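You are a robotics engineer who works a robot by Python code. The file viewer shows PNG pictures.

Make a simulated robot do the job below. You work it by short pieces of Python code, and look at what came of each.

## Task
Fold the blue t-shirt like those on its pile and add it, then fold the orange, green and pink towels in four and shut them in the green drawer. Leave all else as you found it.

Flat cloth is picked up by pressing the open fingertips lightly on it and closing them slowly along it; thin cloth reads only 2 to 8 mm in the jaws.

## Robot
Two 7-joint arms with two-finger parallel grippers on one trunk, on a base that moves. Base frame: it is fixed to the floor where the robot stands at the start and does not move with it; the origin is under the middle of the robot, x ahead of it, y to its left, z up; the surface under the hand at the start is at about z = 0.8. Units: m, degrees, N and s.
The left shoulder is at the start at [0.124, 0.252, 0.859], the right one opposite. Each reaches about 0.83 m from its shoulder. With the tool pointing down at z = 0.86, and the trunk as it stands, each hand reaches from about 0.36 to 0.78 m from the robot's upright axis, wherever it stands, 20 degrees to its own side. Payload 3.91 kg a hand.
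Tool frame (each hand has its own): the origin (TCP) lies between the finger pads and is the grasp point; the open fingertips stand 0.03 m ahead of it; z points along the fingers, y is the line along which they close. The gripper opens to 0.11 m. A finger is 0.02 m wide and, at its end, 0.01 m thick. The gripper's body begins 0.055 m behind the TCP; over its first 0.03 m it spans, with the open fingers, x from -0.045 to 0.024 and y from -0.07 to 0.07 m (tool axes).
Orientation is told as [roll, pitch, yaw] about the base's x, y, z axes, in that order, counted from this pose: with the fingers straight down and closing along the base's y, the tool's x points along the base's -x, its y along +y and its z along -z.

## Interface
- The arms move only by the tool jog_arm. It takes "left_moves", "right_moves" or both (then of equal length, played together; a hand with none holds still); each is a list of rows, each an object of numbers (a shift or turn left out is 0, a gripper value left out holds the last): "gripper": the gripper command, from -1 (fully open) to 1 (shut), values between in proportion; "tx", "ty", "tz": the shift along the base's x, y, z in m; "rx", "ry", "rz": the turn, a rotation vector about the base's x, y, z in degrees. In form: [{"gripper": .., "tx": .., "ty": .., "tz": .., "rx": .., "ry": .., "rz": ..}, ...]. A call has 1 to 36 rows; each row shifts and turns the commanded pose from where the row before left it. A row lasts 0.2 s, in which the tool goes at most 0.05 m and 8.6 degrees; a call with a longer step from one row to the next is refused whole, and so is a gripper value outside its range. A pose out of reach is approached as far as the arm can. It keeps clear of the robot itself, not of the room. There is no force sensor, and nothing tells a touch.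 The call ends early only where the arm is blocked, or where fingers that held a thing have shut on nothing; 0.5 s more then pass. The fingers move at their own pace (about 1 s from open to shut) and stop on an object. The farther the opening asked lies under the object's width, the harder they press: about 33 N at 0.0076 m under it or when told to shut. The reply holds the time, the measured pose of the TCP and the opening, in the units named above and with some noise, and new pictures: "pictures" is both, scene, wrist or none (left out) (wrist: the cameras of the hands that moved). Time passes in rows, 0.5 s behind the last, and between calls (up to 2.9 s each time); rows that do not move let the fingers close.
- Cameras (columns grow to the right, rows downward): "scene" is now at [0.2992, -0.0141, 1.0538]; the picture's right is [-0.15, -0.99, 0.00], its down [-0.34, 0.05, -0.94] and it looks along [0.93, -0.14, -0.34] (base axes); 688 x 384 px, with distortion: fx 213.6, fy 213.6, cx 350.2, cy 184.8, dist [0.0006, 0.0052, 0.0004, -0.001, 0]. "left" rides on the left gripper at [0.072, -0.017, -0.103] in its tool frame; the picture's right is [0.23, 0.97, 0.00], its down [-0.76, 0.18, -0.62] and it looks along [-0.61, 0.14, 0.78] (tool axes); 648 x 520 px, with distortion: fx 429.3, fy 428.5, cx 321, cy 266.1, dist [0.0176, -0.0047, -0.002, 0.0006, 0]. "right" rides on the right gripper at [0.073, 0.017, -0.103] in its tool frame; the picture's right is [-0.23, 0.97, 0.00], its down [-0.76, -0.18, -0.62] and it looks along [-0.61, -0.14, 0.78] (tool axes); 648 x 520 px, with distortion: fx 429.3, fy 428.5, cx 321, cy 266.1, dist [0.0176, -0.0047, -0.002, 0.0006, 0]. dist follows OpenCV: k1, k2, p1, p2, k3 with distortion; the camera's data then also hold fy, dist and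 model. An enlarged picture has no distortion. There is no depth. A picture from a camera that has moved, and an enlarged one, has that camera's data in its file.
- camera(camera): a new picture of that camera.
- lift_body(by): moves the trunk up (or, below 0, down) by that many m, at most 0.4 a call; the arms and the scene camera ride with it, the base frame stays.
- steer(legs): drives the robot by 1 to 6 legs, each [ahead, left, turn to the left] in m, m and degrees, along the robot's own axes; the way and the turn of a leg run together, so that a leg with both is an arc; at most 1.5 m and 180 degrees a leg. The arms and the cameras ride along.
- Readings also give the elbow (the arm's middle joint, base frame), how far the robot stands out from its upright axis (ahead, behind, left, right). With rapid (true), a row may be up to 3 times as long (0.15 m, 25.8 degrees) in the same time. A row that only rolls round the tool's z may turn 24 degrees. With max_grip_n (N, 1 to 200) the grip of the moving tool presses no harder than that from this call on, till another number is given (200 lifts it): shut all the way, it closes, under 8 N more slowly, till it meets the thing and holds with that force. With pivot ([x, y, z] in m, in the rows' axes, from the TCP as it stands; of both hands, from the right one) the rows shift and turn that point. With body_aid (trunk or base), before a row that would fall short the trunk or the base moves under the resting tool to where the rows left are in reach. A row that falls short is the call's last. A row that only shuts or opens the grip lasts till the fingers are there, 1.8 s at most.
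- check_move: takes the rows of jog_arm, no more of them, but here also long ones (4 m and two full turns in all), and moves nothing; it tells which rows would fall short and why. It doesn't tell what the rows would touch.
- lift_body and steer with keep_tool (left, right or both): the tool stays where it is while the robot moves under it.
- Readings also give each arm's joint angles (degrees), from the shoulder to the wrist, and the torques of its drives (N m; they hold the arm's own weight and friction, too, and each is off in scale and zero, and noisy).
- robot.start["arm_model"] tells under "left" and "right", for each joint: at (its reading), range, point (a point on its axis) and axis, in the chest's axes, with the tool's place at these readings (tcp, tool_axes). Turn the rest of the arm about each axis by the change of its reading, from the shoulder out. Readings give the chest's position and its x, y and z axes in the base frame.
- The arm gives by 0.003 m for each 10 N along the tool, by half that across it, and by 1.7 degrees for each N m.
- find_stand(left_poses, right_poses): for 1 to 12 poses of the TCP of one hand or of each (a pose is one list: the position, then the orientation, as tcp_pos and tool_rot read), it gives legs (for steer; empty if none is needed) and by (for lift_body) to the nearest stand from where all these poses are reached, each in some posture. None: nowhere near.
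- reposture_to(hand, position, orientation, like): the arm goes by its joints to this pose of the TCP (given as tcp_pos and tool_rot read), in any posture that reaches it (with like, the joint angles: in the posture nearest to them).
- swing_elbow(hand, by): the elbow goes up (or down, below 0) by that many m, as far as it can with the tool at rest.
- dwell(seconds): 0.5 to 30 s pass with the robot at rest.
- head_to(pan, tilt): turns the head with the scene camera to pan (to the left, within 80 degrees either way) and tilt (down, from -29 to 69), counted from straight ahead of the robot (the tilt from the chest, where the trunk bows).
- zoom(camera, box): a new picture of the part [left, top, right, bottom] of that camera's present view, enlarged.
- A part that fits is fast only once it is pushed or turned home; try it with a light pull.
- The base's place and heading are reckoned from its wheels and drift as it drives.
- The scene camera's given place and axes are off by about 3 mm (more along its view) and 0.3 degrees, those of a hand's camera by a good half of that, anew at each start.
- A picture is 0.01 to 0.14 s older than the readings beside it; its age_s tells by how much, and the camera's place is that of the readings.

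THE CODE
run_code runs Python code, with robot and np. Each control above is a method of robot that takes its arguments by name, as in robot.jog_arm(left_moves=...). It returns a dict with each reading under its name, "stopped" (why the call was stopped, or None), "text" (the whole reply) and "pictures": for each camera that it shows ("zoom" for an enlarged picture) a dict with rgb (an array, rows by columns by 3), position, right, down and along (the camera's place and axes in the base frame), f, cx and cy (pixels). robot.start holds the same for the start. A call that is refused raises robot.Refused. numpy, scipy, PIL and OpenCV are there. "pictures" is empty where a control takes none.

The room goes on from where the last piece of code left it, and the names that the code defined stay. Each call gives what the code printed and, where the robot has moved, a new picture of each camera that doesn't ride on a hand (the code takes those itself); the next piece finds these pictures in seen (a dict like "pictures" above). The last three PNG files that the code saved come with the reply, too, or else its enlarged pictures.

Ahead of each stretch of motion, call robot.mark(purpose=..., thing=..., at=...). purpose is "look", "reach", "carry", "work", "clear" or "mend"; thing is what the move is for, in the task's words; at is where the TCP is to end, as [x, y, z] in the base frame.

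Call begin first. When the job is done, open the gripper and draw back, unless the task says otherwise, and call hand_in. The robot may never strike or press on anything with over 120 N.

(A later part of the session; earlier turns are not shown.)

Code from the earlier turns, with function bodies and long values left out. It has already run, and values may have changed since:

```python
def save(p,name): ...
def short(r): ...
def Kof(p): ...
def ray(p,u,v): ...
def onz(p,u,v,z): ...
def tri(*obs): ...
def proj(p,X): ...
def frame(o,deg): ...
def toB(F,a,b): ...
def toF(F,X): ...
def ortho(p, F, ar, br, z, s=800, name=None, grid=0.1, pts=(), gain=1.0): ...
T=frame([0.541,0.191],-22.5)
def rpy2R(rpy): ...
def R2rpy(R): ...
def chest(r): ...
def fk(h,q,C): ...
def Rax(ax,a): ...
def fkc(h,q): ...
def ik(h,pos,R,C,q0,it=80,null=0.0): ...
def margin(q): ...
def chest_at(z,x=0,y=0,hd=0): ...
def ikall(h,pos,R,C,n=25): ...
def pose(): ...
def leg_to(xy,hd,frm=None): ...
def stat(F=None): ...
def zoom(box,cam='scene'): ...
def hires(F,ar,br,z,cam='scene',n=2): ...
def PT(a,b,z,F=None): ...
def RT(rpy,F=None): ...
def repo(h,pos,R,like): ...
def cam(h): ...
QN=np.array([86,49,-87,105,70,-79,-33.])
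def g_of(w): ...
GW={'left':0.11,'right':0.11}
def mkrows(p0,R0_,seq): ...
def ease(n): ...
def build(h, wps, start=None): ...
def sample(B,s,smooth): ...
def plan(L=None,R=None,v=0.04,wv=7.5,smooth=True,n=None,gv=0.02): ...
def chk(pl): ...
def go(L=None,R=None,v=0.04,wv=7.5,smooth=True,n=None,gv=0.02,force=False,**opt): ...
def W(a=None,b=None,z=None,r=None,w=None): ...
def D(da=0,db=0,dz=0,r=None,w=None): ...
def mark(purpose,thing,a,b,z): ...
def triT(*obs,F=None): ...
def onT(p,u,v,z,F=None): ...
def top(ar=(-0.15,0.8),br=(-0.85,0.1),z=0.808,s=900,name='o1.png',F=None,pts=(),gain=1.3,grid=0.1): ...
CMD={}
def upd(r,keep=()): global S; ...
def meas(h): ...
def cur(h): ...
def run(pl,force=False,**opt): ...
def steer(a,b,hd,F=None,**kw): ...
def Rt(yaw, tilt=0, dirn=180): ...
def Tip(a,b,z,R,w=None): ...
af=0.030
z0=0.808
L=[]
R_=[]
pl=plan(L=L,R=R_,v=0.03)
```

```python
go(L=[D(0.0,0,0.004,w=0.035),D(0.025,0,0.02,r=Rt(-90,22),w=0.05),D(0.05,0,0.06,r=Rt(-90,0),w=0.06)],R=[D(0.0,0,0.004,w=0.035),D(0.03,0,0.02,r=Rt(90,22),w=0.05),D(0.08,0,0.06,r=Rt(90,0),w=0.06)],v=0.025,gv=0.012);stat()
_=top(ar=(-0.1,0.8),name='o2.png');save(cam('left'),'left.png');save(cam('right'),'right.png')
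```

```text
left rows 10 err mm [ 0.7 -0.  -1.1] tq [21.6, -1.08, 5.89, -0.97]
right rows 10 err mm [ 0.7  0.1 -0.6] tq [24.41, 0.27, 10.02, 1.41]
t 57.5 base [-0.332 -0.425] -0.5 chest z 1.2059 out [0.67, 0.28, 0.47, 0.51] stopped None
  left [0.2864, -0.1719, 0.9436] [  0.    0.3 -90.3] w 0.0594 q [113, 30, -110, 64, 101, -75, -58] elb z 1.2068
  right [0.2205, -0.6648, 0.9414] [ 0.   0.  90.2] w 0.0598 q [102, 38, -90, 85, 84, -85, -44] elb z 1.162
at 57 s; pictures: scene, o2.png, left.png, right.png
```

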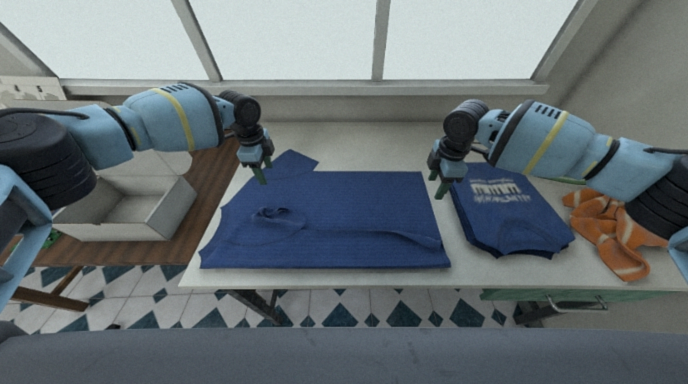

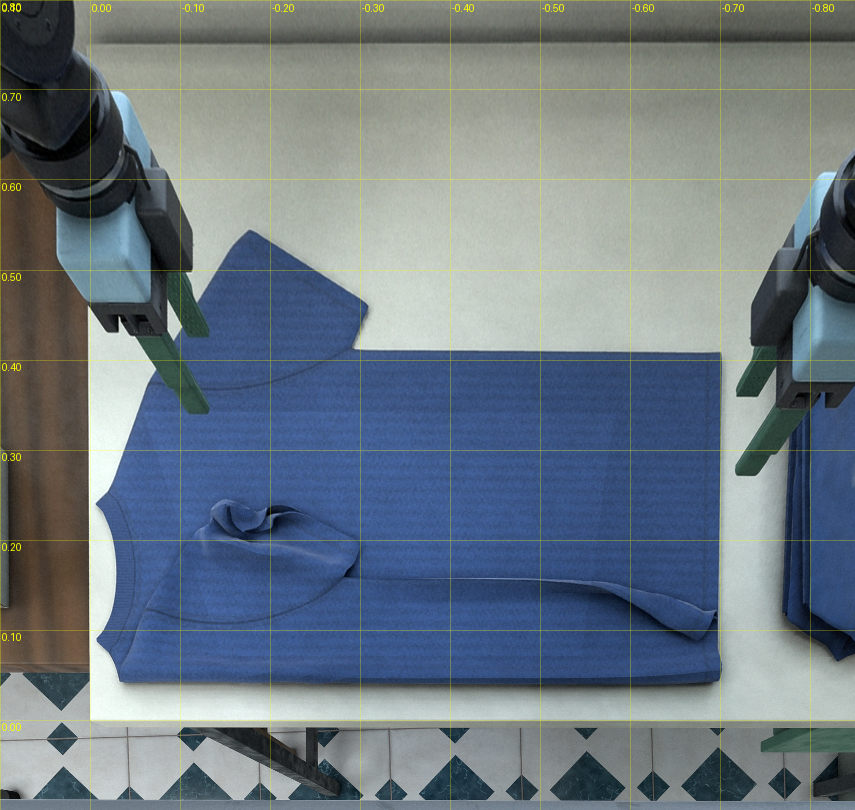

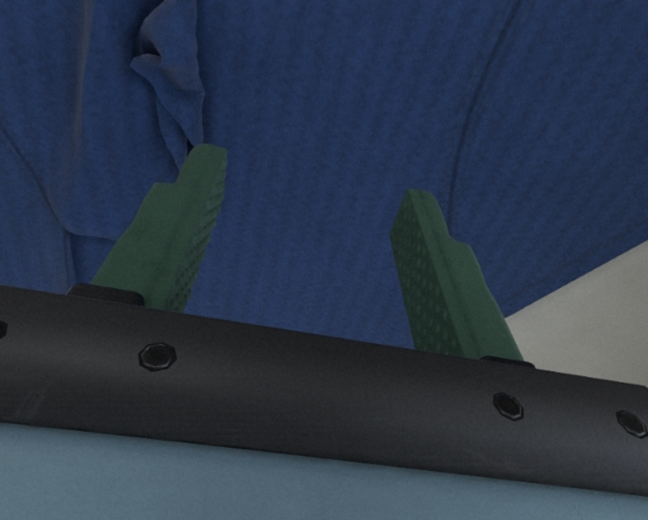

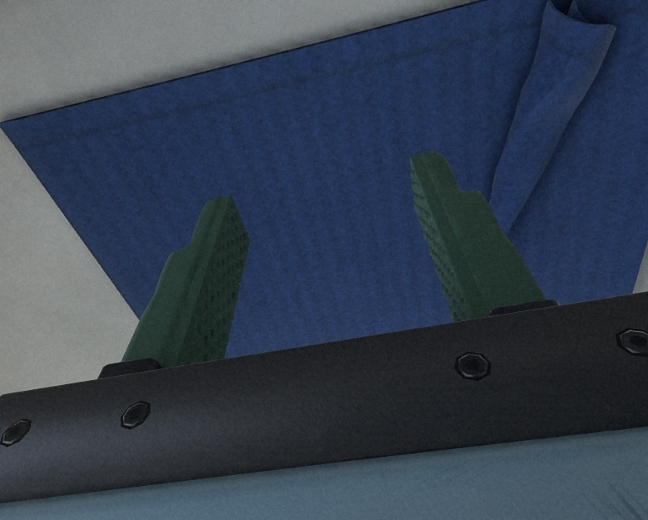

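```python
za=zoom([230,190,320,240]);save(za,'a.png');zb=zoom([375,215,465,270]);save(zb,'b.png')
HR4=cam('right');HL4=cam('left')
zc=zoom([430,0,648,240],'right');save(zc,'c.png')
```

```text
at 57 s; pictures: a.png, b.png, c.png
```

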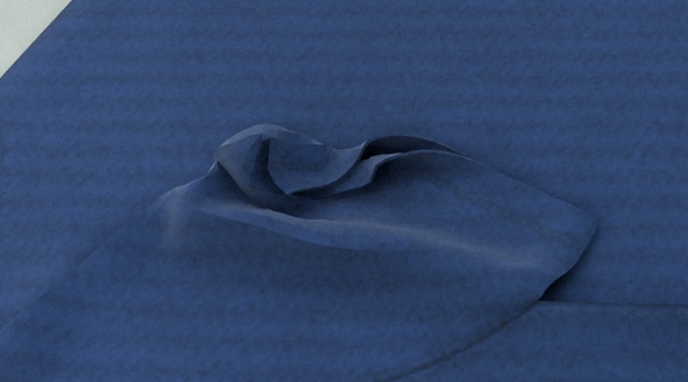

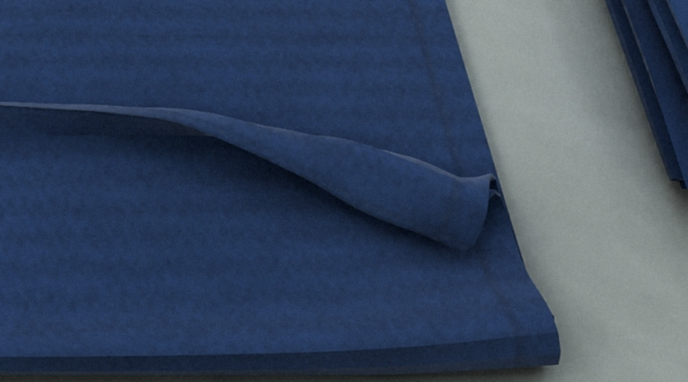

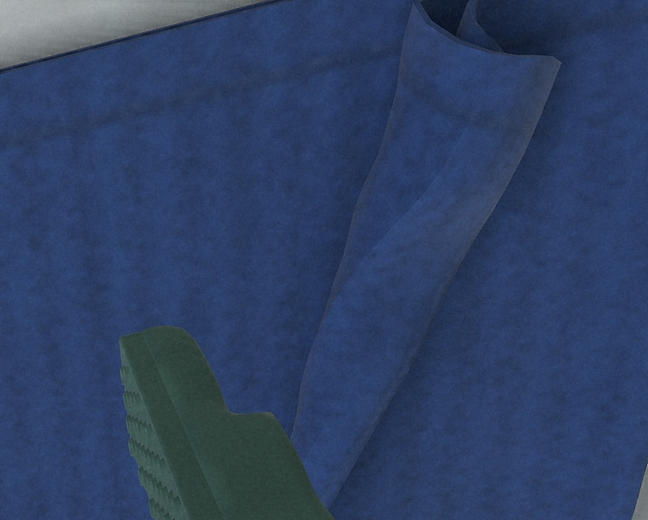

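```python
print(triT((zc,560,58),(zb,474,249)))
mark('work','blue t-shirt',0.29,-0.17,0.85)
go(L=[W(0.185,-0.168,0.885,w=0.0),W(0.155,-0.168,0.848)],R=[W(0.09,-0.674,0.88,w=0.0),W(0.058,-0.674,0.844)],v=0.035)
go(L=[W(0.28,-0.172,0.846),W(0.31,-0.172,0.90,w=0.03)],R=[W(0.17,-0.674,0.842),W(0.22,-0.674,0.90,w=0.03)],v=0.022);stat()
_=top(ar=(-0.1,0.8),name='o2.png');save(zoom([230,170,330,240]),'a.png');save(zoom([375,205,475,270]),'b.png')
```

```text
([0.0825, -0.6718, 0.8238], [0.0, 0.0])
left rows 7 err mm [-0.5 -0.3 -0.4] tq [17.32, -1.17, 6.54, -0.03]
right rows 7 err mm [-0.7 -0.3  0.3] tq [16.45, 1.19, 8.77, 2.57]
left rows 11 err mm [0.  0.5 1.1] tq [22.06, -0.1, 4.85, -1.09]
right rows 11 err mm [ 0.7 -0.3 -0.6] tq [24.29, 0.0, 10.0, 1.35]
t 62.0 base [-0.332 -0.425] -0.5 chest z 1.2056 out [0.69, 0.28, 0.44, 0.51] stopped None
  left [0.31, -0.1715, 0.9011] [  0.    0.2 -90.3] w 0.0298 q [108, 24, -110, 50, 102, -73, -65] elb z 1.1771
  right [0.2207, -0.6743, 0.8994] [ 0.  -0.1 89.9] w 0.0299 q [99, 39, -92, 83, 83, -80, -45] elb z 1.146
at 62 s; pictures: scene, o2.png, a.png, b.png
```

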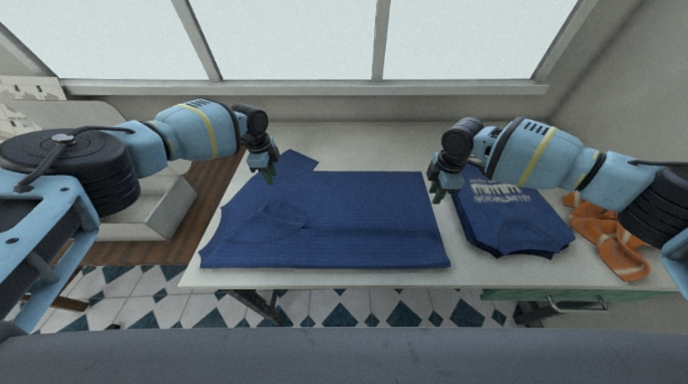

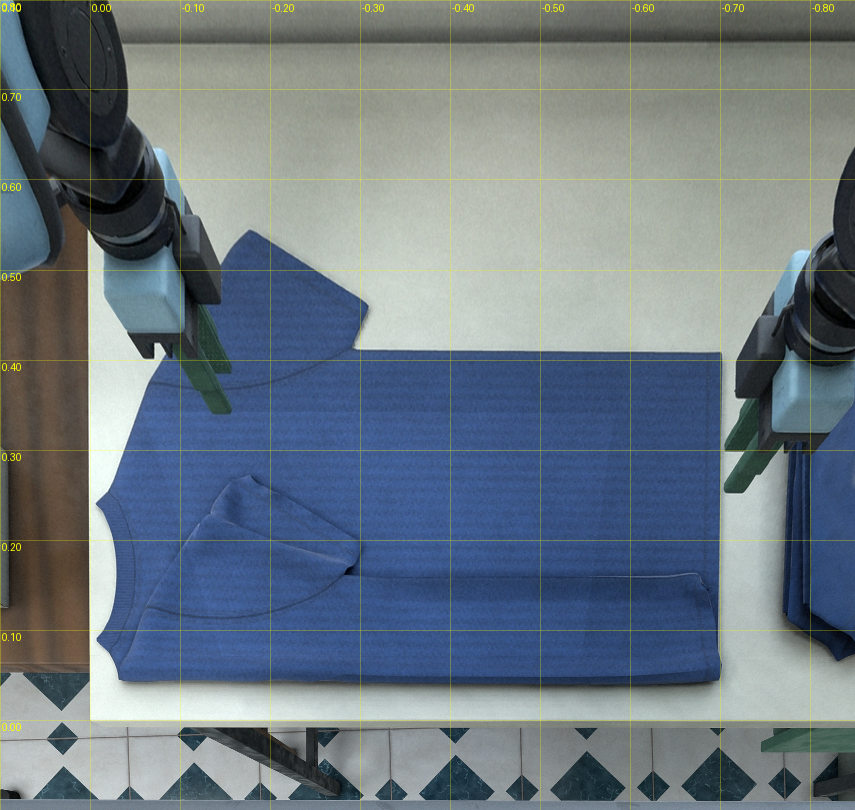

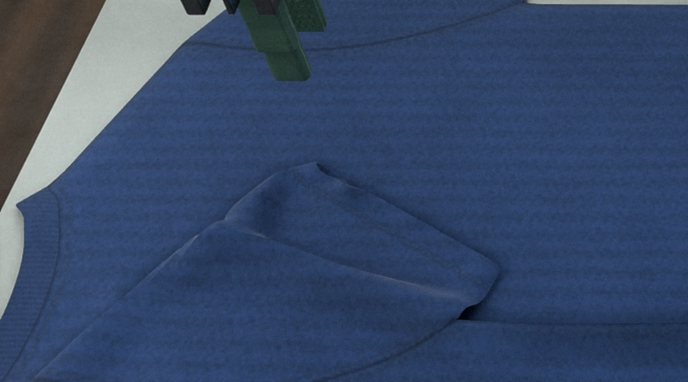

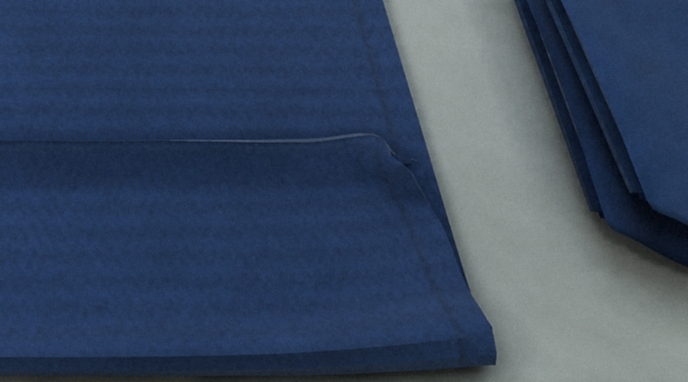

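```python
mark('reach','blue t-shirt',0.517,-0.18,0.836)
steer(-0.145,-0.43,0);stat()
HL4=cam('left');HR4=cam('right');save(HL4,'left.png');save(HR4,'right.png')
_=top(ar=(0.0,0.8),name='o2.png')
```

```text
t 64.2 base [-0.139 -0.433] 0.4 chest z 1.206 out [0.69, 0.28, 0.44, 0.51] stopped None
  left [0.4983, -0.1716, 0.9009] [  0.    0.3 -89.9] w 0.0298 q [107, 24, -110, 50, 102, -73, -65] elb z 1.1759
  right [0.4126, -0.6748, 0.8999] [ 0.  -0.1 90.3] w 0.0299 q [99, 39, -92, 83, 83, -80, -45] elb z 1.1461
at 64 s; pictures: scene, left.png, right.png, o2.png
```

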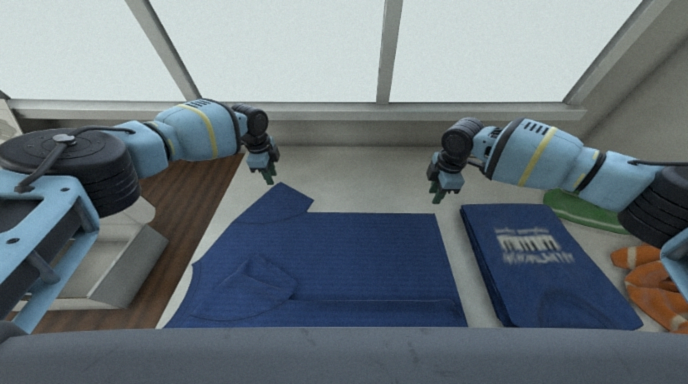

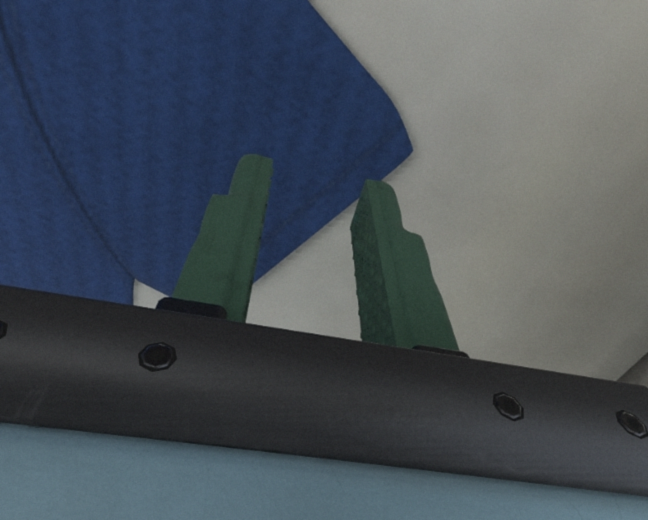

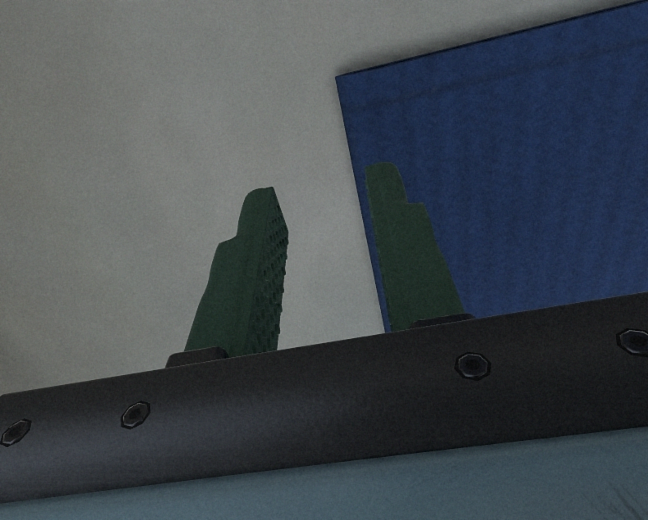

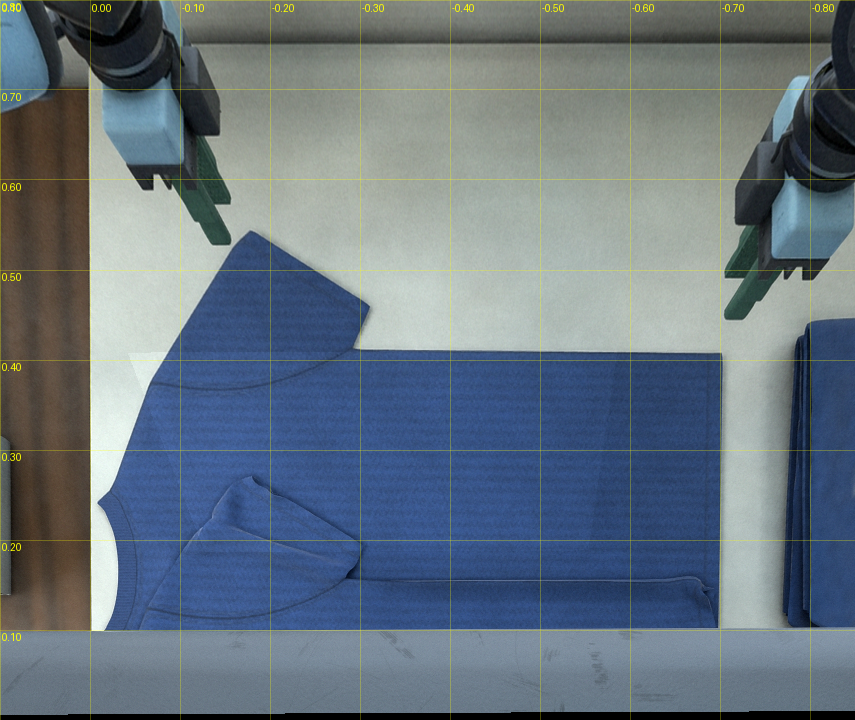

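```python
tipL=onT(HL4,413,151,0.808);corR=onT(HR4,335,77,0.806);print(tipL,corR)
def pinch(spec,w0,n=8):
    # spec: hand -> (da,db) total shift while closing
    kw={}
    for h,d in spec.items():
        d=toB(T,*d)-T['o'];rows=[]
        for i in range(1,n+1):
            w=w0[h] if isinstance(w0,dict) else w0
            rows.append(dict(tx=float(d[0]/n),ty=float(d[1]/n),tz=0.00001,gripper=g_of(w*(1-i/n))))
        rows+= [dict(gripper=1.0)]
        kw[h+'_moves']=rows;p,R=cur(h);CMD[h]=(p+np.r_[d,0],R);GW[h]=0
    r=upd(robot.jog_arm(**kw));return r
aL=tipL[0]-0.008-0.025;aR=corR[0]+0.007-0.025
go(L=[W(aL,tipL[1]-0.004,0.86,w=0.05),W(aL,tipL[1]-0.004,0.8335)],R=[W(aR,corR[1]+0.02,0.86,w=0.05),W(aR,corR[1]+0.02,0.8295)],v=0.018);stat()
```

```text
[ 0.543 -0.171] [ 0.402 -0.695]
left rows 6 err mm [ 0.9 -0.4  4.9] tq [17.44, -1.1, 2.12, -0.93]
right rows 6 err mm [-0.   0.2  1. ] tq [19.9, 0.13, 7.76, 1.6]
t 65.8 base [-0.139 -0.433] 0.4 chest z 1.2062 out [0.7, 0.28, 0.38, 0.51] stopped None
  left [0.5113, -0.1754, 0.8384] [  0.3   0.2 -89.9] w 0.0497 q [98, 15, -107, 32, 101, -70, -74] elb z 1.1262
  right [0.3835, -0.6752, 0.8305] [-0.  -0.2 90.2] w 0.0498 q [92, 40, -94, 85, 77, -74, -42] elb z 1.1128
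at 66 s; pictures: scene
```

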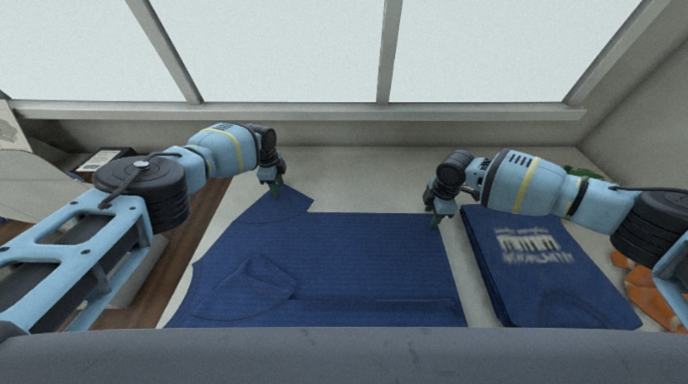

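```python
print(CMD.keys())
if 'right' not in CMD: CMD['right']=(PT(aR,corR[1]+0.02,0.8295),meas('right')[1])
def pinch(spec,w0,n=8):
    kw={}
    for h,dd in spec.items():
        d=toB(T,*dd[:2])-T['o'];rows=[];dz=dd[2] if len(dd)>2 else 0
        for i in range(1,n+1):
            w=w0[h] if isinstance(w0,dict) else w0
            rows.append(dict(tx=float(d[0]/n),ty=float(d[1]/n),tz=float(dz if i==1 else 0.00001),gripper=g_of(w*(1-i/n))))
        rows+= [dict(gripper=1.0)]
        kw[h+'_moves']=rows;p,R=cur(h);CMD[h]=(p+np.r_[d,dz],R);GW[h]=0
    r=upd(robot.jog_arm(**kw));return r
mark('work','blue t-shirt',0.49,-0.175,0.836)
pinch({'left':(-0.022,0,0.0015),'right':(-0.022,0,-0.0015)},0.05);stat()
save(cam('left'),'left.png');save(cam('right'),'right.png');_=top(ar=(0.0,0.8),name='o2.png')
```

```text
dict_keys(['left'])
t 67.7 base [-0.139 -0.433] 0.4 chest z 1.206 out [0.68, 0.28, 0.43, 0.53] stopped None
  left [0.4903, -0.1749, 0.8376] [  0.4   0.  -89.9] w 0.0036 q [101, 22, -111, 47, 101, -67, -66] elb z 1.1411
  right [0.3626, -0.6746, 0.8305] [-0.3 -0.2 90.3] w 0.0032 q [91, 42, -94, 91, 75, -74, -39] elb z 1.1132
at 68 s; pictures: scene, left.png, right.png, o2.png
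```

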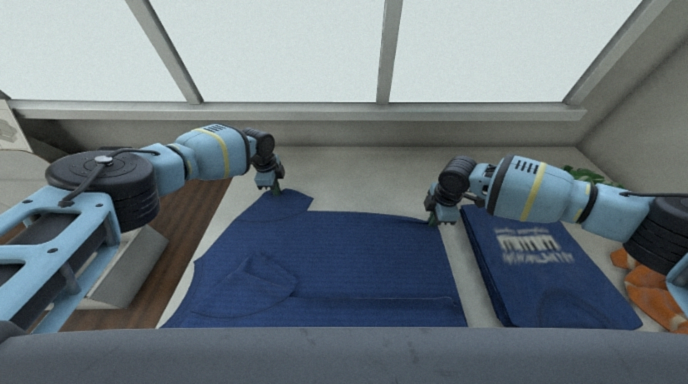

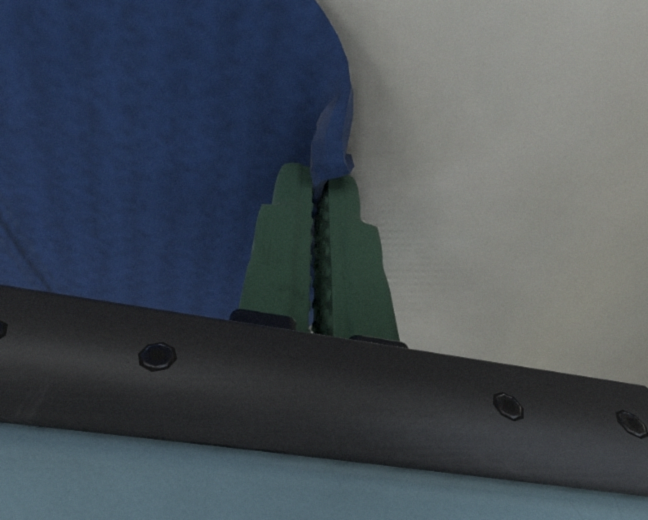

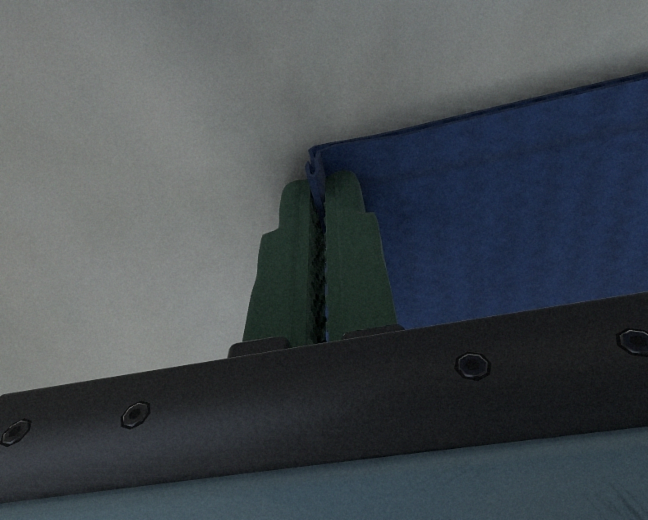

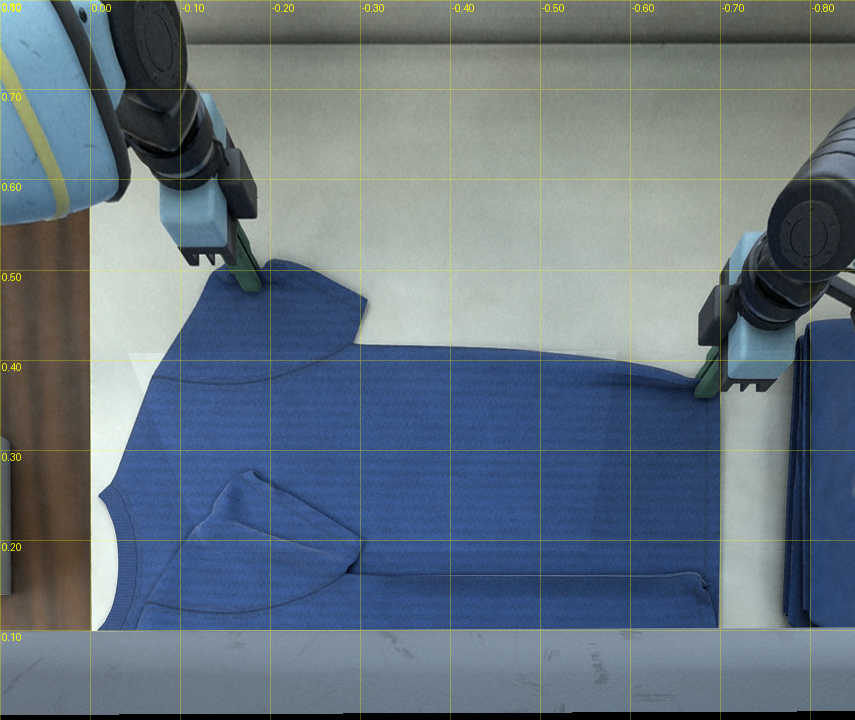

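```python
bL,bR=-0.175,-0.675
L=[];R_=[]
for th in (25,58,90):
    t=np.radians(th)
    L.append(Tip(0.311+0.178*np.cos(t),bL,z0+0.002+0.168*np.sin(t),Rt(-90)))
    R_.append(Tip(0.307+0.055*np.cos(t),bR,z0+0.002+0.048*np.sin(t),Rt(90)))
mark('work','blue t-shirt',0.151,bL,0.86)
go(L=L,R=R_,v=0.03)
steer(-0.30,-0.43,0,keep_tool='both');stat()
L=[];R_=[]
for th in (120,148,175):
    t=np.radians(th)
    L.append(Tip(0.311+0.162*np.cos(t),bL,z0+0.012+0.150*np.sin(t),Rt(-90)))
    R_.append(Tip(0.307+0.039*np.cos(t),bR,z0+0.016+0.036*np.sin(t),Rt(90)))
go(L=L,R=R_,v=0.03);stat()
_=top(ar=(-0.05,0.6),name='o2.png');save(cam('left'),'left.png');save(cam('right'),'right.png')
```

```text
left rows 11 err mm [ 0.8  0.3 -0.3] tq [15.46, -3.07, 6.98, -0.79]
right rows 11 err mm [ 0.1 -0.2 -0.8] tq [19.81, 0.63, 9.74, 1.92]
t 74.3 base [-0.302 -0.428] -0.4 chest z 1.2048 out [0.67, 0.28, 0.48, 0.46] stopped None
  left [0.3112, -0.1747, 1.0075] [  0.1   0.  -90. ] w 0.0035 q [120, 31, -109, 67, 103, -81, -56] elb z 1.239
  right [0.3059, -0.675, 0.888] [-0.1  0.  89.8] w 0.0032 q [98, 29, -91, 63, 84, -80, -56] elb z 1.137
left rows 9 err mm [-0.5 -0.5 -0.3] tq [16.28, -0.99, 6.11, 0.31]
right rows 9 err mm [0.2 0.2 0.4] tq [24.65, 0.65, 8.85, 1.07]
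t 76.9 base [-0.302 -0.428] -0.4 chest z 1.2048 out [0.63, 0.28, 0.56, 0.48] stopped None
  left [0.1491, -0.1755, 0.8628] [  0.    0.3 -89.9] w 0.0035 q [112, 47, -119, 107, 83, -64, -29] elb z 1.1929
  right [0.2684, -0.6748, 0.8575] [-0.1  0.  89.8] w 0.0032 q [95, 34, -92, 74, 81, -77, -49] elb z 1.1229
at 78 s; pictures: scene, o2.png, left.png, right.png
```

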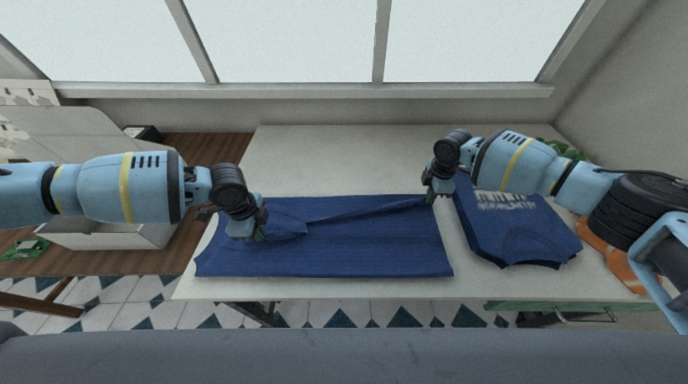

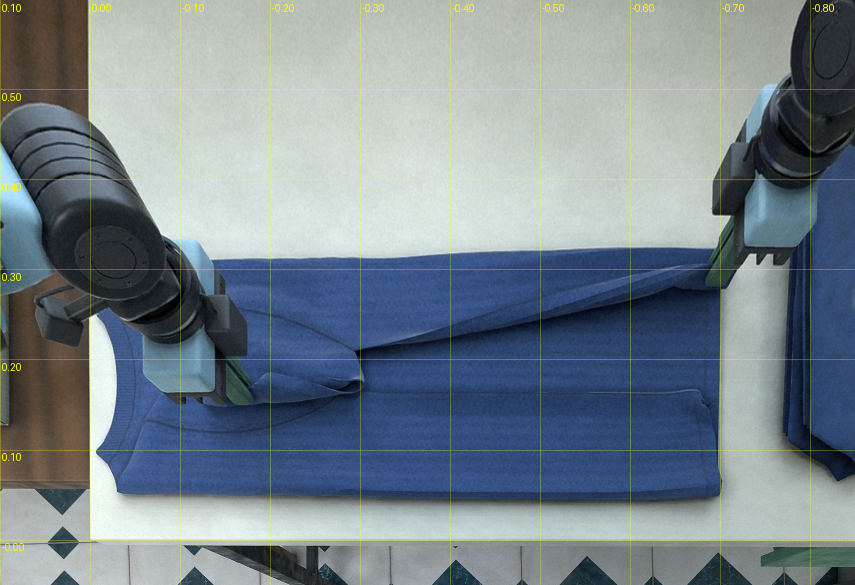

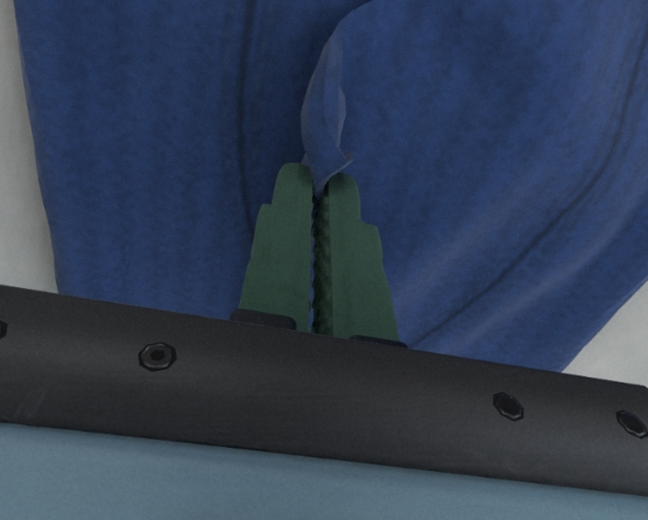

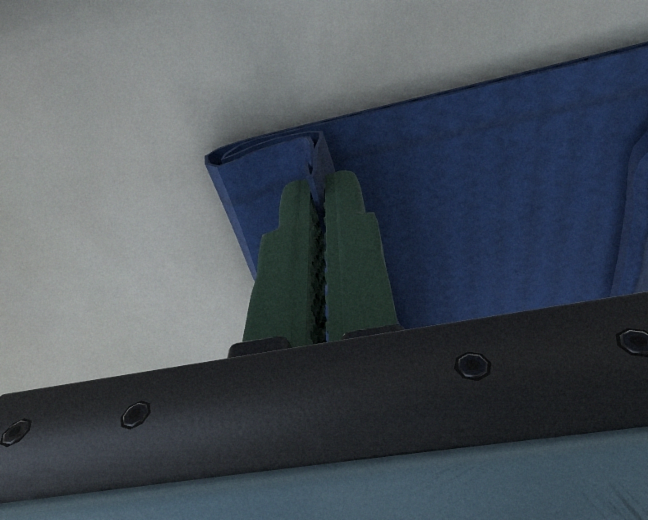

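```python
mark('work','blue t-shirt',0.04,bL,0.854)
go(L=[W(0.149,bL,0.862),W(0.149,bL,0.862,w=0.06),W(0.149,bL,0.854,w=0.07)],R=[W(0.261,bR,0.856),W(0.261,bR,0.856,w=0.06),W(0.261,bR,0.845,w=0.07)],v=0.015,gv=0.018,smooth=False)
go(L=[W(0.04,bL,0.853),W(0.03,bL,0.92)],R=[W(0.155,bR,0.843),W(0.14,bR,0.92)],v=0.022);stat()
_=top(ar=(-0.05,0.6),name='o2.png');save(cam('left'),'left.png');save(cam('right'),'right.png')
```

```text
left rows 6 err mm [0.5 0.7 0.7] tq [15.71, -1.15, 6.09, 0.64]
right rows 6 err mm [ 0.6  0.3 -0.6] tq [24.2, 0.33, 9.23, 1.83]
left rows 10 err mm [-0.4 -0.4 -0.5] tq [11.25, -2.22, 5.39, 1.14]
right rows 10 err mm [-1.1 -0.9  0.3] tq [18.83, 0.01, 10.15, 1.28]
t 82.2 base [-0.302 -0.428] -0.4 chest z 1.2048 out [0.5, 0.28, 0.6, 0.56] stopped None
  left [0.0296, -0.1754, 0.9195] [ -0.1   0.  -90. ] w 0.0696 q [120, 60, -120, 135, 78, -71, -14] elb z 1.215
  right [0.1389, -0.6759, 0.9203] [-0.1 -0.1 90. ] w 0.0702 q [99, 52, -92, 112, 80, -82, -29] elb z 1.1551
at 82 s; pictures: scene, o2.png, left.png, right.png
```

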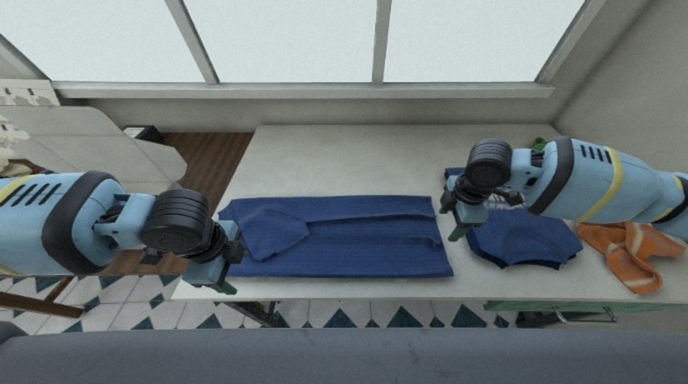

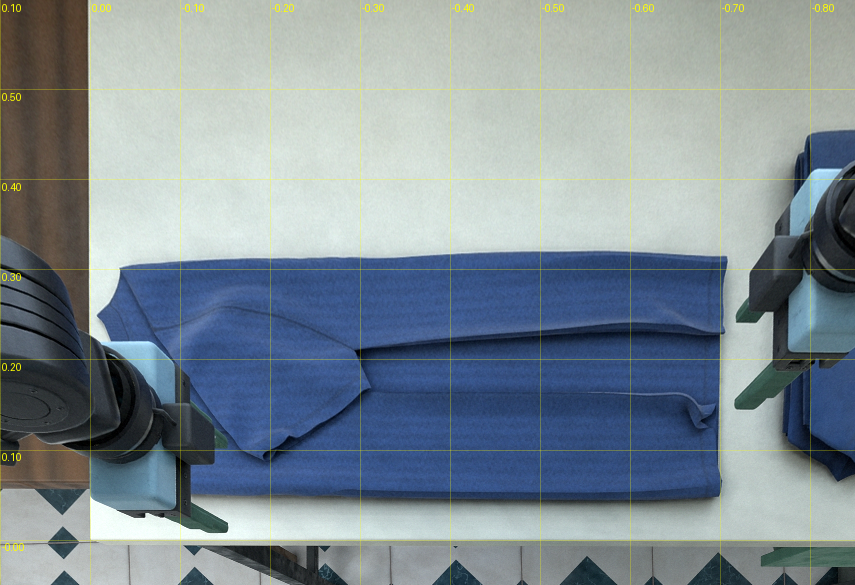

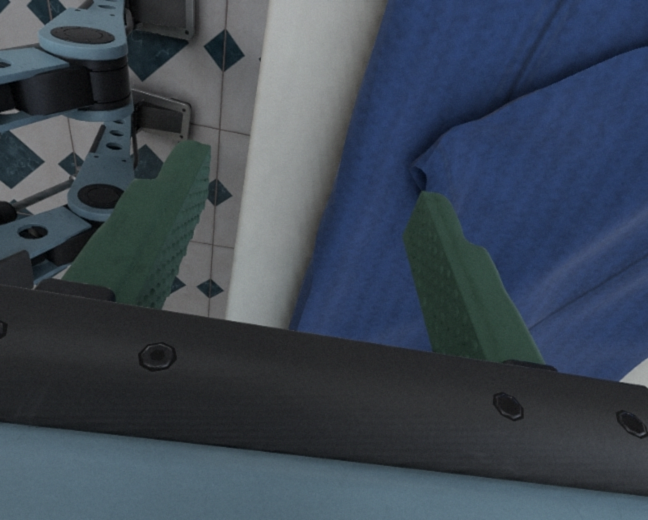

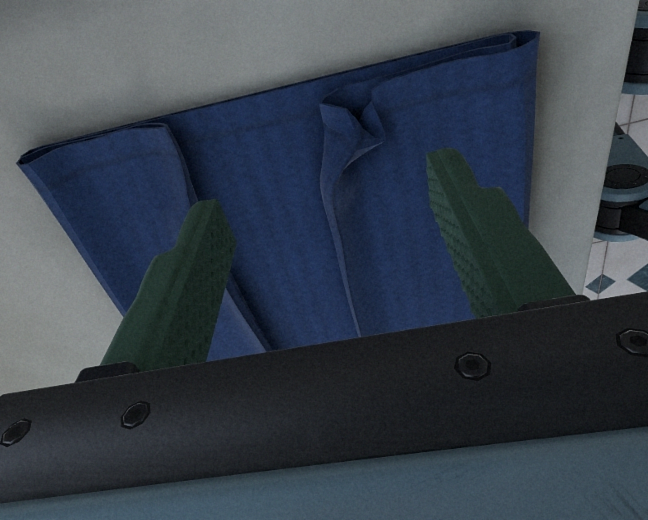

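```python
def CT(a,b,hd,z=1.205,F=None):
    F=F or T;p=toB(F,a,b);return chest_at(z,p[0],p[1],F['deg']+hd)
def test(h,pos,R,C,q0=QN):
    q,e=ik(h,pos,R,C,q0,it=60,null=0.1)
    if e>1e-3: return 'X%.3f'%e
    return '%d(e%d,j7 %d)'%(margin(q),q[3],q[6])
for hd in (10,20,30):
  for ra in (-0.24,-0.30):
    print('hd',hd,'a',ra)
    for db in (-0.15,-0.05,0.05,0.15,0.25,0.35,0.45):
        C=CT(ra,-0.69-db,hd)
        print('  ',db,test('left',PT(0.09,-0.69,0.835),RT([0,0,0]),C,[86,49,-87,105,70,-79,50]),test('right',PT(0.265,-0.69,0.835),RT([0,0,180]),C,[86,49,-87,105,70,-79,-110]))
```

```text
hd 10 a -0.24
   -0.15 1(e72,j7 85) 37(e99,j7 -113)
   -0.05 19(e93,j7 89) 35(e91,j7 -106)
   0.05 29(e107,j7 87) 34(e77,j7 -104)
   0.15 27(e116,j7 78) 17(e54,j7 -108)
   0.25 24(e119,j7 65) X0.157
   0.35 26(e117,j7 49) X0.303
   0.45 34(e109,j7 31) X0.416
hd 10 a -0.3
   -0.15 X0.021 38(e84,j7 -123)
   -0.05 16(e81,j7 79) 36(e75,j7 -117)
   0.05 30(e95,j7 77) 31(e59,j7 -117)
   0.15 32(e104,j7 70) 4(e20,j7 -130)
   0.25 34(e107,j7 58) X0.167
   0.35 38(e105,j7 44) X0.283
   0.45 41(e97,j7 27) X0.398
hd 20 a -0.24
   -0.15 X0.089 35(e108,j7 -108)
   -0.05 9(e85,j7 81) 36(e102,j7 -100)
   0.05 25(e99,j7 79) 34(e89,j7 -96)
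   0.15 30(e108,j7 71) 33(e70,j7 -98)
   0.25 33(e110,j7 59) 9(e35,j7 -110)
   0.35 35(e108,j7 44) X0.177
   0.45 39(e100,j7 27) X0.287
hd 20 a -0.3
   -0.15 X0.146 39(e95,j7 -118)
   -0.05 5(e70,j7 69) 37(e88,j7 -110)
   0.05 22(e85,j7 68) 35(e75,j7 -108)
   0.15 32(e94,j7 62) 28(e53,j7 -111)
   0.25 33(e97,j7 51) X0.026
   0.35 36(e94,j7 38) X0.120
   0.45 38(e86,j7 22) X0.222
hd 30 a -0.24
   -0.15 X0.175 26(e117,j7 -104)
   -0.05 0(e77,j7 71) 32(e111,j7 -95)
   0.05 16(e91,j7 70) 35(e100,j7 -90)
   0.15 30(e99,j7 63) 34(e84,j7 -90)
   0.25 32(e101,j7 52) 29(e58,j7 -96)
   0.35 35(e98,j7 37) X0.027
   0.45 37(e89,j7 21) X0.129
hd 30 a -0.3
   -0.15 X0.240 39(e104,j7 -114)
   -0.05 X0.061 39(e99,j7 -105)
   0.05 10(e75,j7 59) 36(e88,j7 -100)
   0.15 25(e84,j7 54) 35(e70,j7 -101)
   0.25 33(e86,j7 44) 24(e38,j7 -111)
   0.35 35(e82,j7 31) X0.059
   0.45 37(e73,j7 15) X0.144
at 82 s; pictures: none, as the robot has not moved
```

```python
mark('work','blue t-shirt',0.19,-0.678,0.845)
go(R=[W(0.137,-0.678,0.86),W(0.139,-0.678,0.845),W(0.182,-0.678,0.844,w=0.03),W(0.195,-0.678,0.93,w=0.05)],v=0.028)
mark('reach','blue t-shirt',0.265,-0.685,0.90)
steer(-0.24,-0.69,20);stat()
pl=plan(L=[W(0.09,-0.683,0.90,[0,0,0],0.06)],R=[W(0.265,-0.683,0.90,[0,0,179.5],0.06)]);print(chk(pl))
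_=top(ar=(-0.05,0.6),br=(-1.1,0.05),name='o2.png')
```

```text
right rows 9 err mm [-0.4  0.2 -0.3] tq [21.55, 0.42, 9.95, 1.42]
t 87.5 base [-0.236 -0.694] 20.2 chest z 1.2052 out [0.56, 0.28, 0.6, 0.54] stopped None
  left [-0.0185, -0.3406, 0.9198] [ -0.1   0.  -69.3] w 0.0696 q [120, 60, -121, 135, 78, -71, -14] elb z 1.2148
  right [0.3138, -0.7513, 0.9301] [ -0.1   0.  110.7] w 0.0511 q [100, 46, -90, 99, 82, -84, -37] elb z 1.1561
every row is in reach
at 87 s; pictures: scene, o2.png
```

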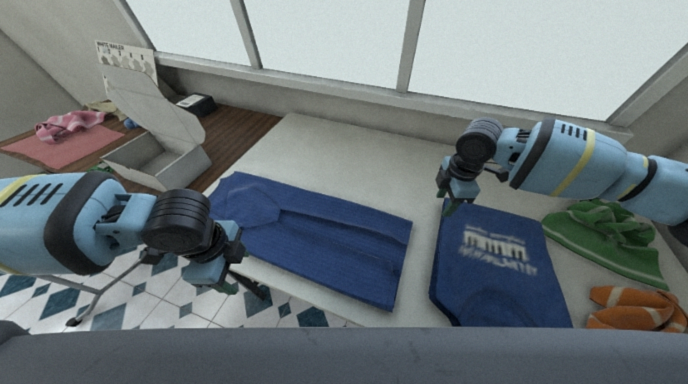

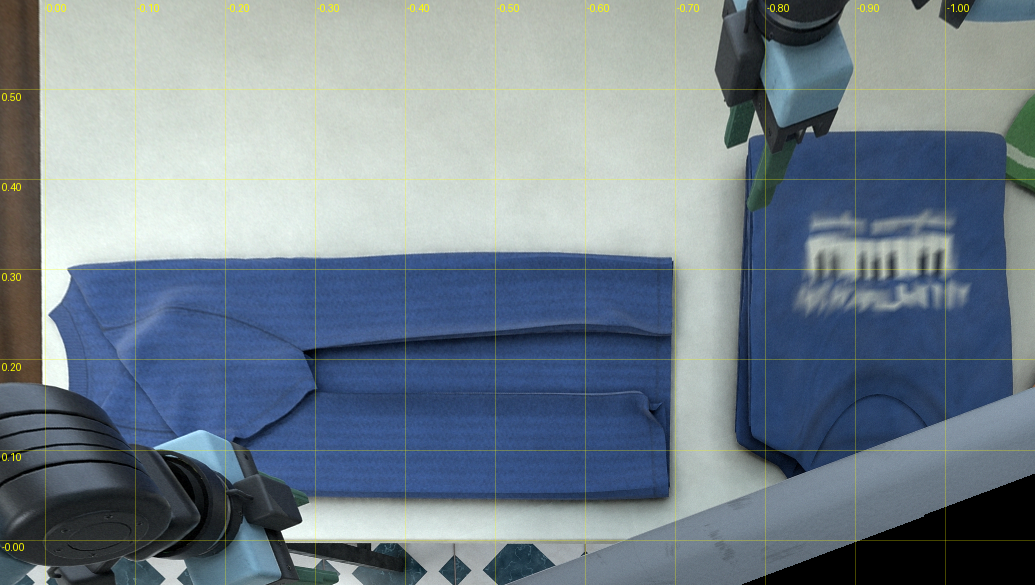

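```python
go(L=[W(0.092,-0.672,0.885,[0,0,0],0.055)],R=[W(0.265,-0.672,0.885,[0,0,179.5],0.055)]);stat()
HL4=cam('left');HR4=cam('right');save(HL4,'left.png');save(HR4,'right.png')
```

```text
left rows 11 err mm [ 0.   0.9 -0.2] tq [15.22, -1.81, 6.51, 1.59]
right rows 11 err mm [-0.7  1.   0.2] tq [21.52, 0.52, 9.68, 2.26]
t 90.0 base [-0.236 -0.694] 20.1 chest z 1.205 out [0.57, 0.28, 0.31, 0.48] stopped None
  left [0.092, -0.6711, 0.8848] [0.1 0.3 0. ] w 0.0555 q [101, -3, -104, 100, 80, -78, 85] elb z 1.1421
  right [0.2643, -0.671, 0.8852] [  0.1   0.  179.7] w 0.0541 q [98, 34, -96, 98, 78, -80, -94] elb z 1.1362
at 90 s; pictures: scene, left.png, right.png
```

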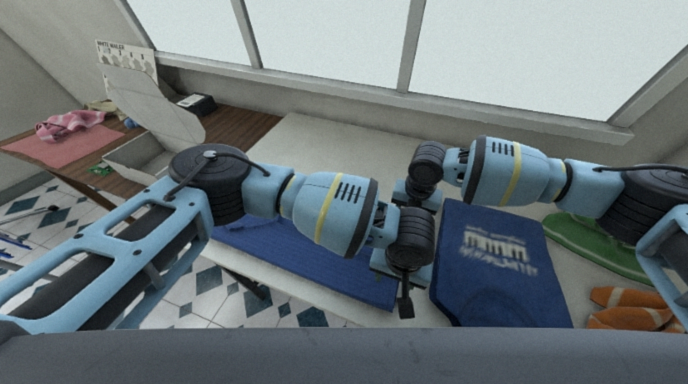

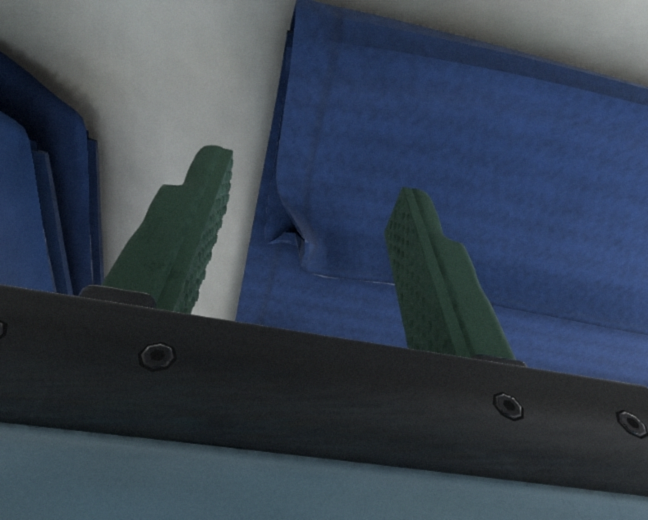

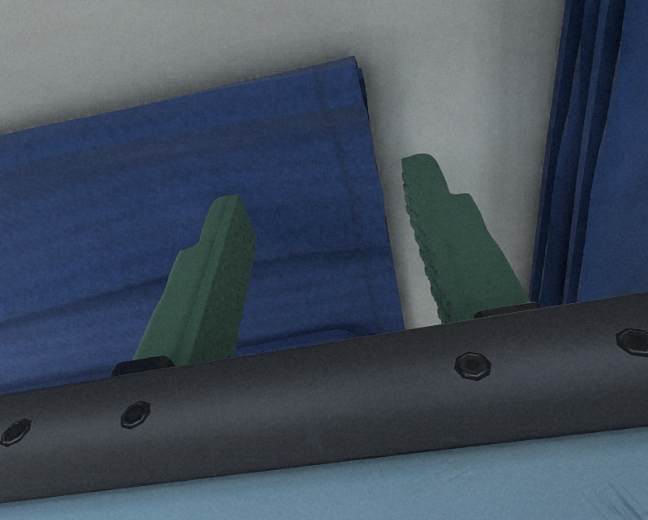

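```python
eL=onT(HL4,268,140,0.807);eR=onT(HR4,380,180,0.803);print(eL,eR,onT(HL4,297,2,0.812),onT(HR4,355,56,0.81))
bL=eL[1]-0.006+0.0275;bR=eR[1]-0.006+0.0275
RL=Rt(0,5,90);RR=Rt(179.5,5,90)
go(L=[Tip(0.088,bL,0.825,RL),Tip(0.088,bL,0.805,RL)],R=[Tip(0.268,bR,0.822,RR),Tip(0.268,bR,0.801,RR)],v=0.015);stat()
save(cam('left'),'left.png');save(cam('right'),'right.png')
```

```text
[ 0.095 -0.693] [ 0.237 -0.694] [ 0.042 -0.69 ] [ 0.295 -0.692]
left rows 5 err mm [-0.   0.6 -0.2] tq [14.82, -2.62, 6.51, 1.69]
right rows 5 err mm [ 0.9 -0.3  0.8] tq [20.33, 0.42, 8.5, 1.95]
t 91.4 base [-0.236 -0.694] 20.1 chest z 1.205 out [0.57, 0.28, 0.31, 0.5] stopped None
  left [0.088, -0.6733, 0.8347] [ 4.7 -0.5 -0.1] w 0.0555 q [97, -7, -109, 95, 75, -78, 86] elb z 1.1169
  right [0.2689, -0.6756, 0.8317] [ -5.1   0.  179.2] w 0.054 q [92, 36, -96, 96, 74, -70, -96] elb z 1.1061
at 91 s; pictures: scene, left.png, right.png
```

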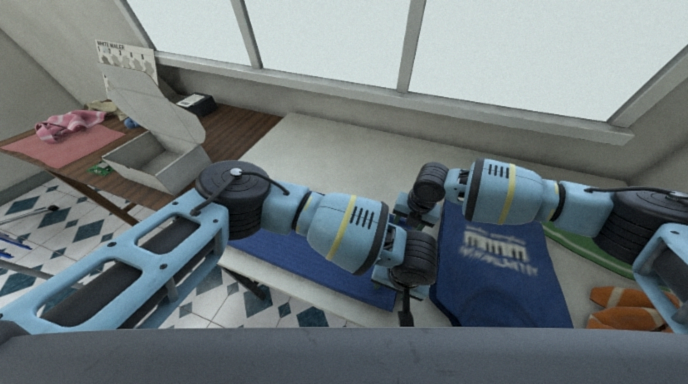

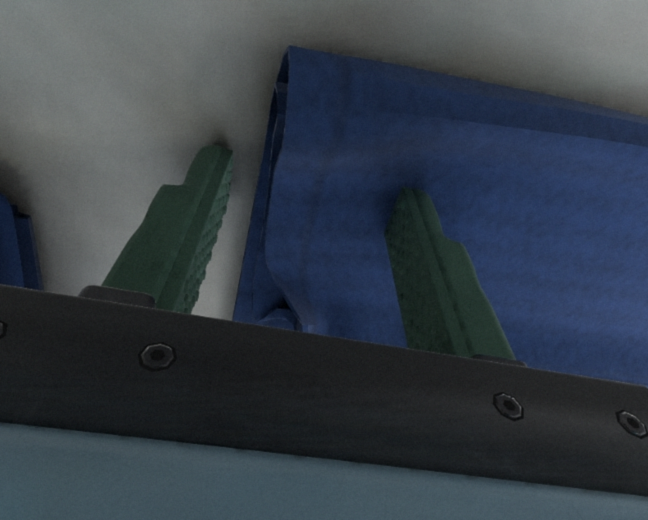

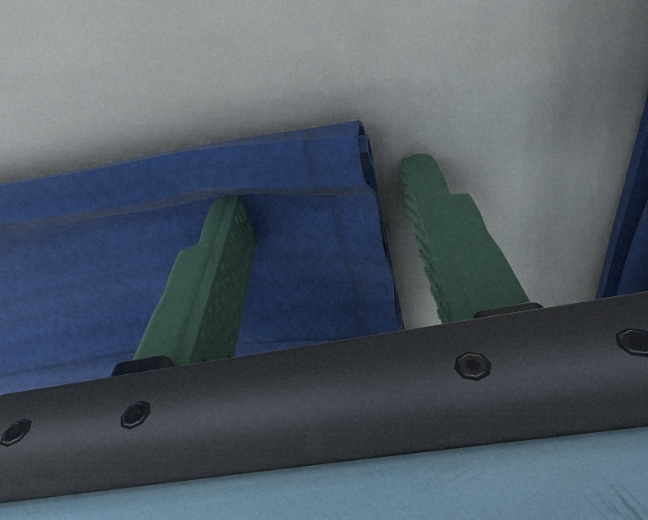

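```python
def hold(h,target=None): CMD[h]=target
def press(spec):
    pl=plan(L=[D(0,0,spec['left'])] if 'left' in spec else None,R=[D(0,0,spec['right'])] if 'right' in spec else None,n=2)
    run(pl)
    for h,(B,seq) in pl.items(): CMD[h]=(B[0][-1],B[1][-1])
press({'left':-0.004,'right':-0.002})
mark('work','blue t-shirt',0.268,-0.65,0.83)
pinch({'left':(0,0.025,-0.001),'right':(0,0.025,-0.001)},0.055,n=9);stat()
save(cam('left'),'left.png');save(cam('right'),'right.png')
```

```text
left rows 2 err mm [-0.4  0.1  2.7] tq [12.12, -2.62, 4.71, 1.4]
right rows 2 err mm [0.  0.2 1.9] tq [18.54, 0.17, 7.1, 1.49]
t 94.5 base [-0.236 -0.694] 20.1 chest z 1.2047 out [0.58, 0.28, 0.31, 0.47] stopped None
  left [0.0885, -0.65, 0.834] [ 4.9 -0.4 -0.1] w 0.0075 q [98, -4, -110, 97, 75, -77, 85] elb z 1.1221
  right [0.2692, -0.6509, 0.8314] [ -5.2  -0.2 179.3] w 0.0085 q [92, 32, -95, 92, 74, -71, -96] elb z 1.1021
at 95 s; pictures: scene, left.png, right.png
```

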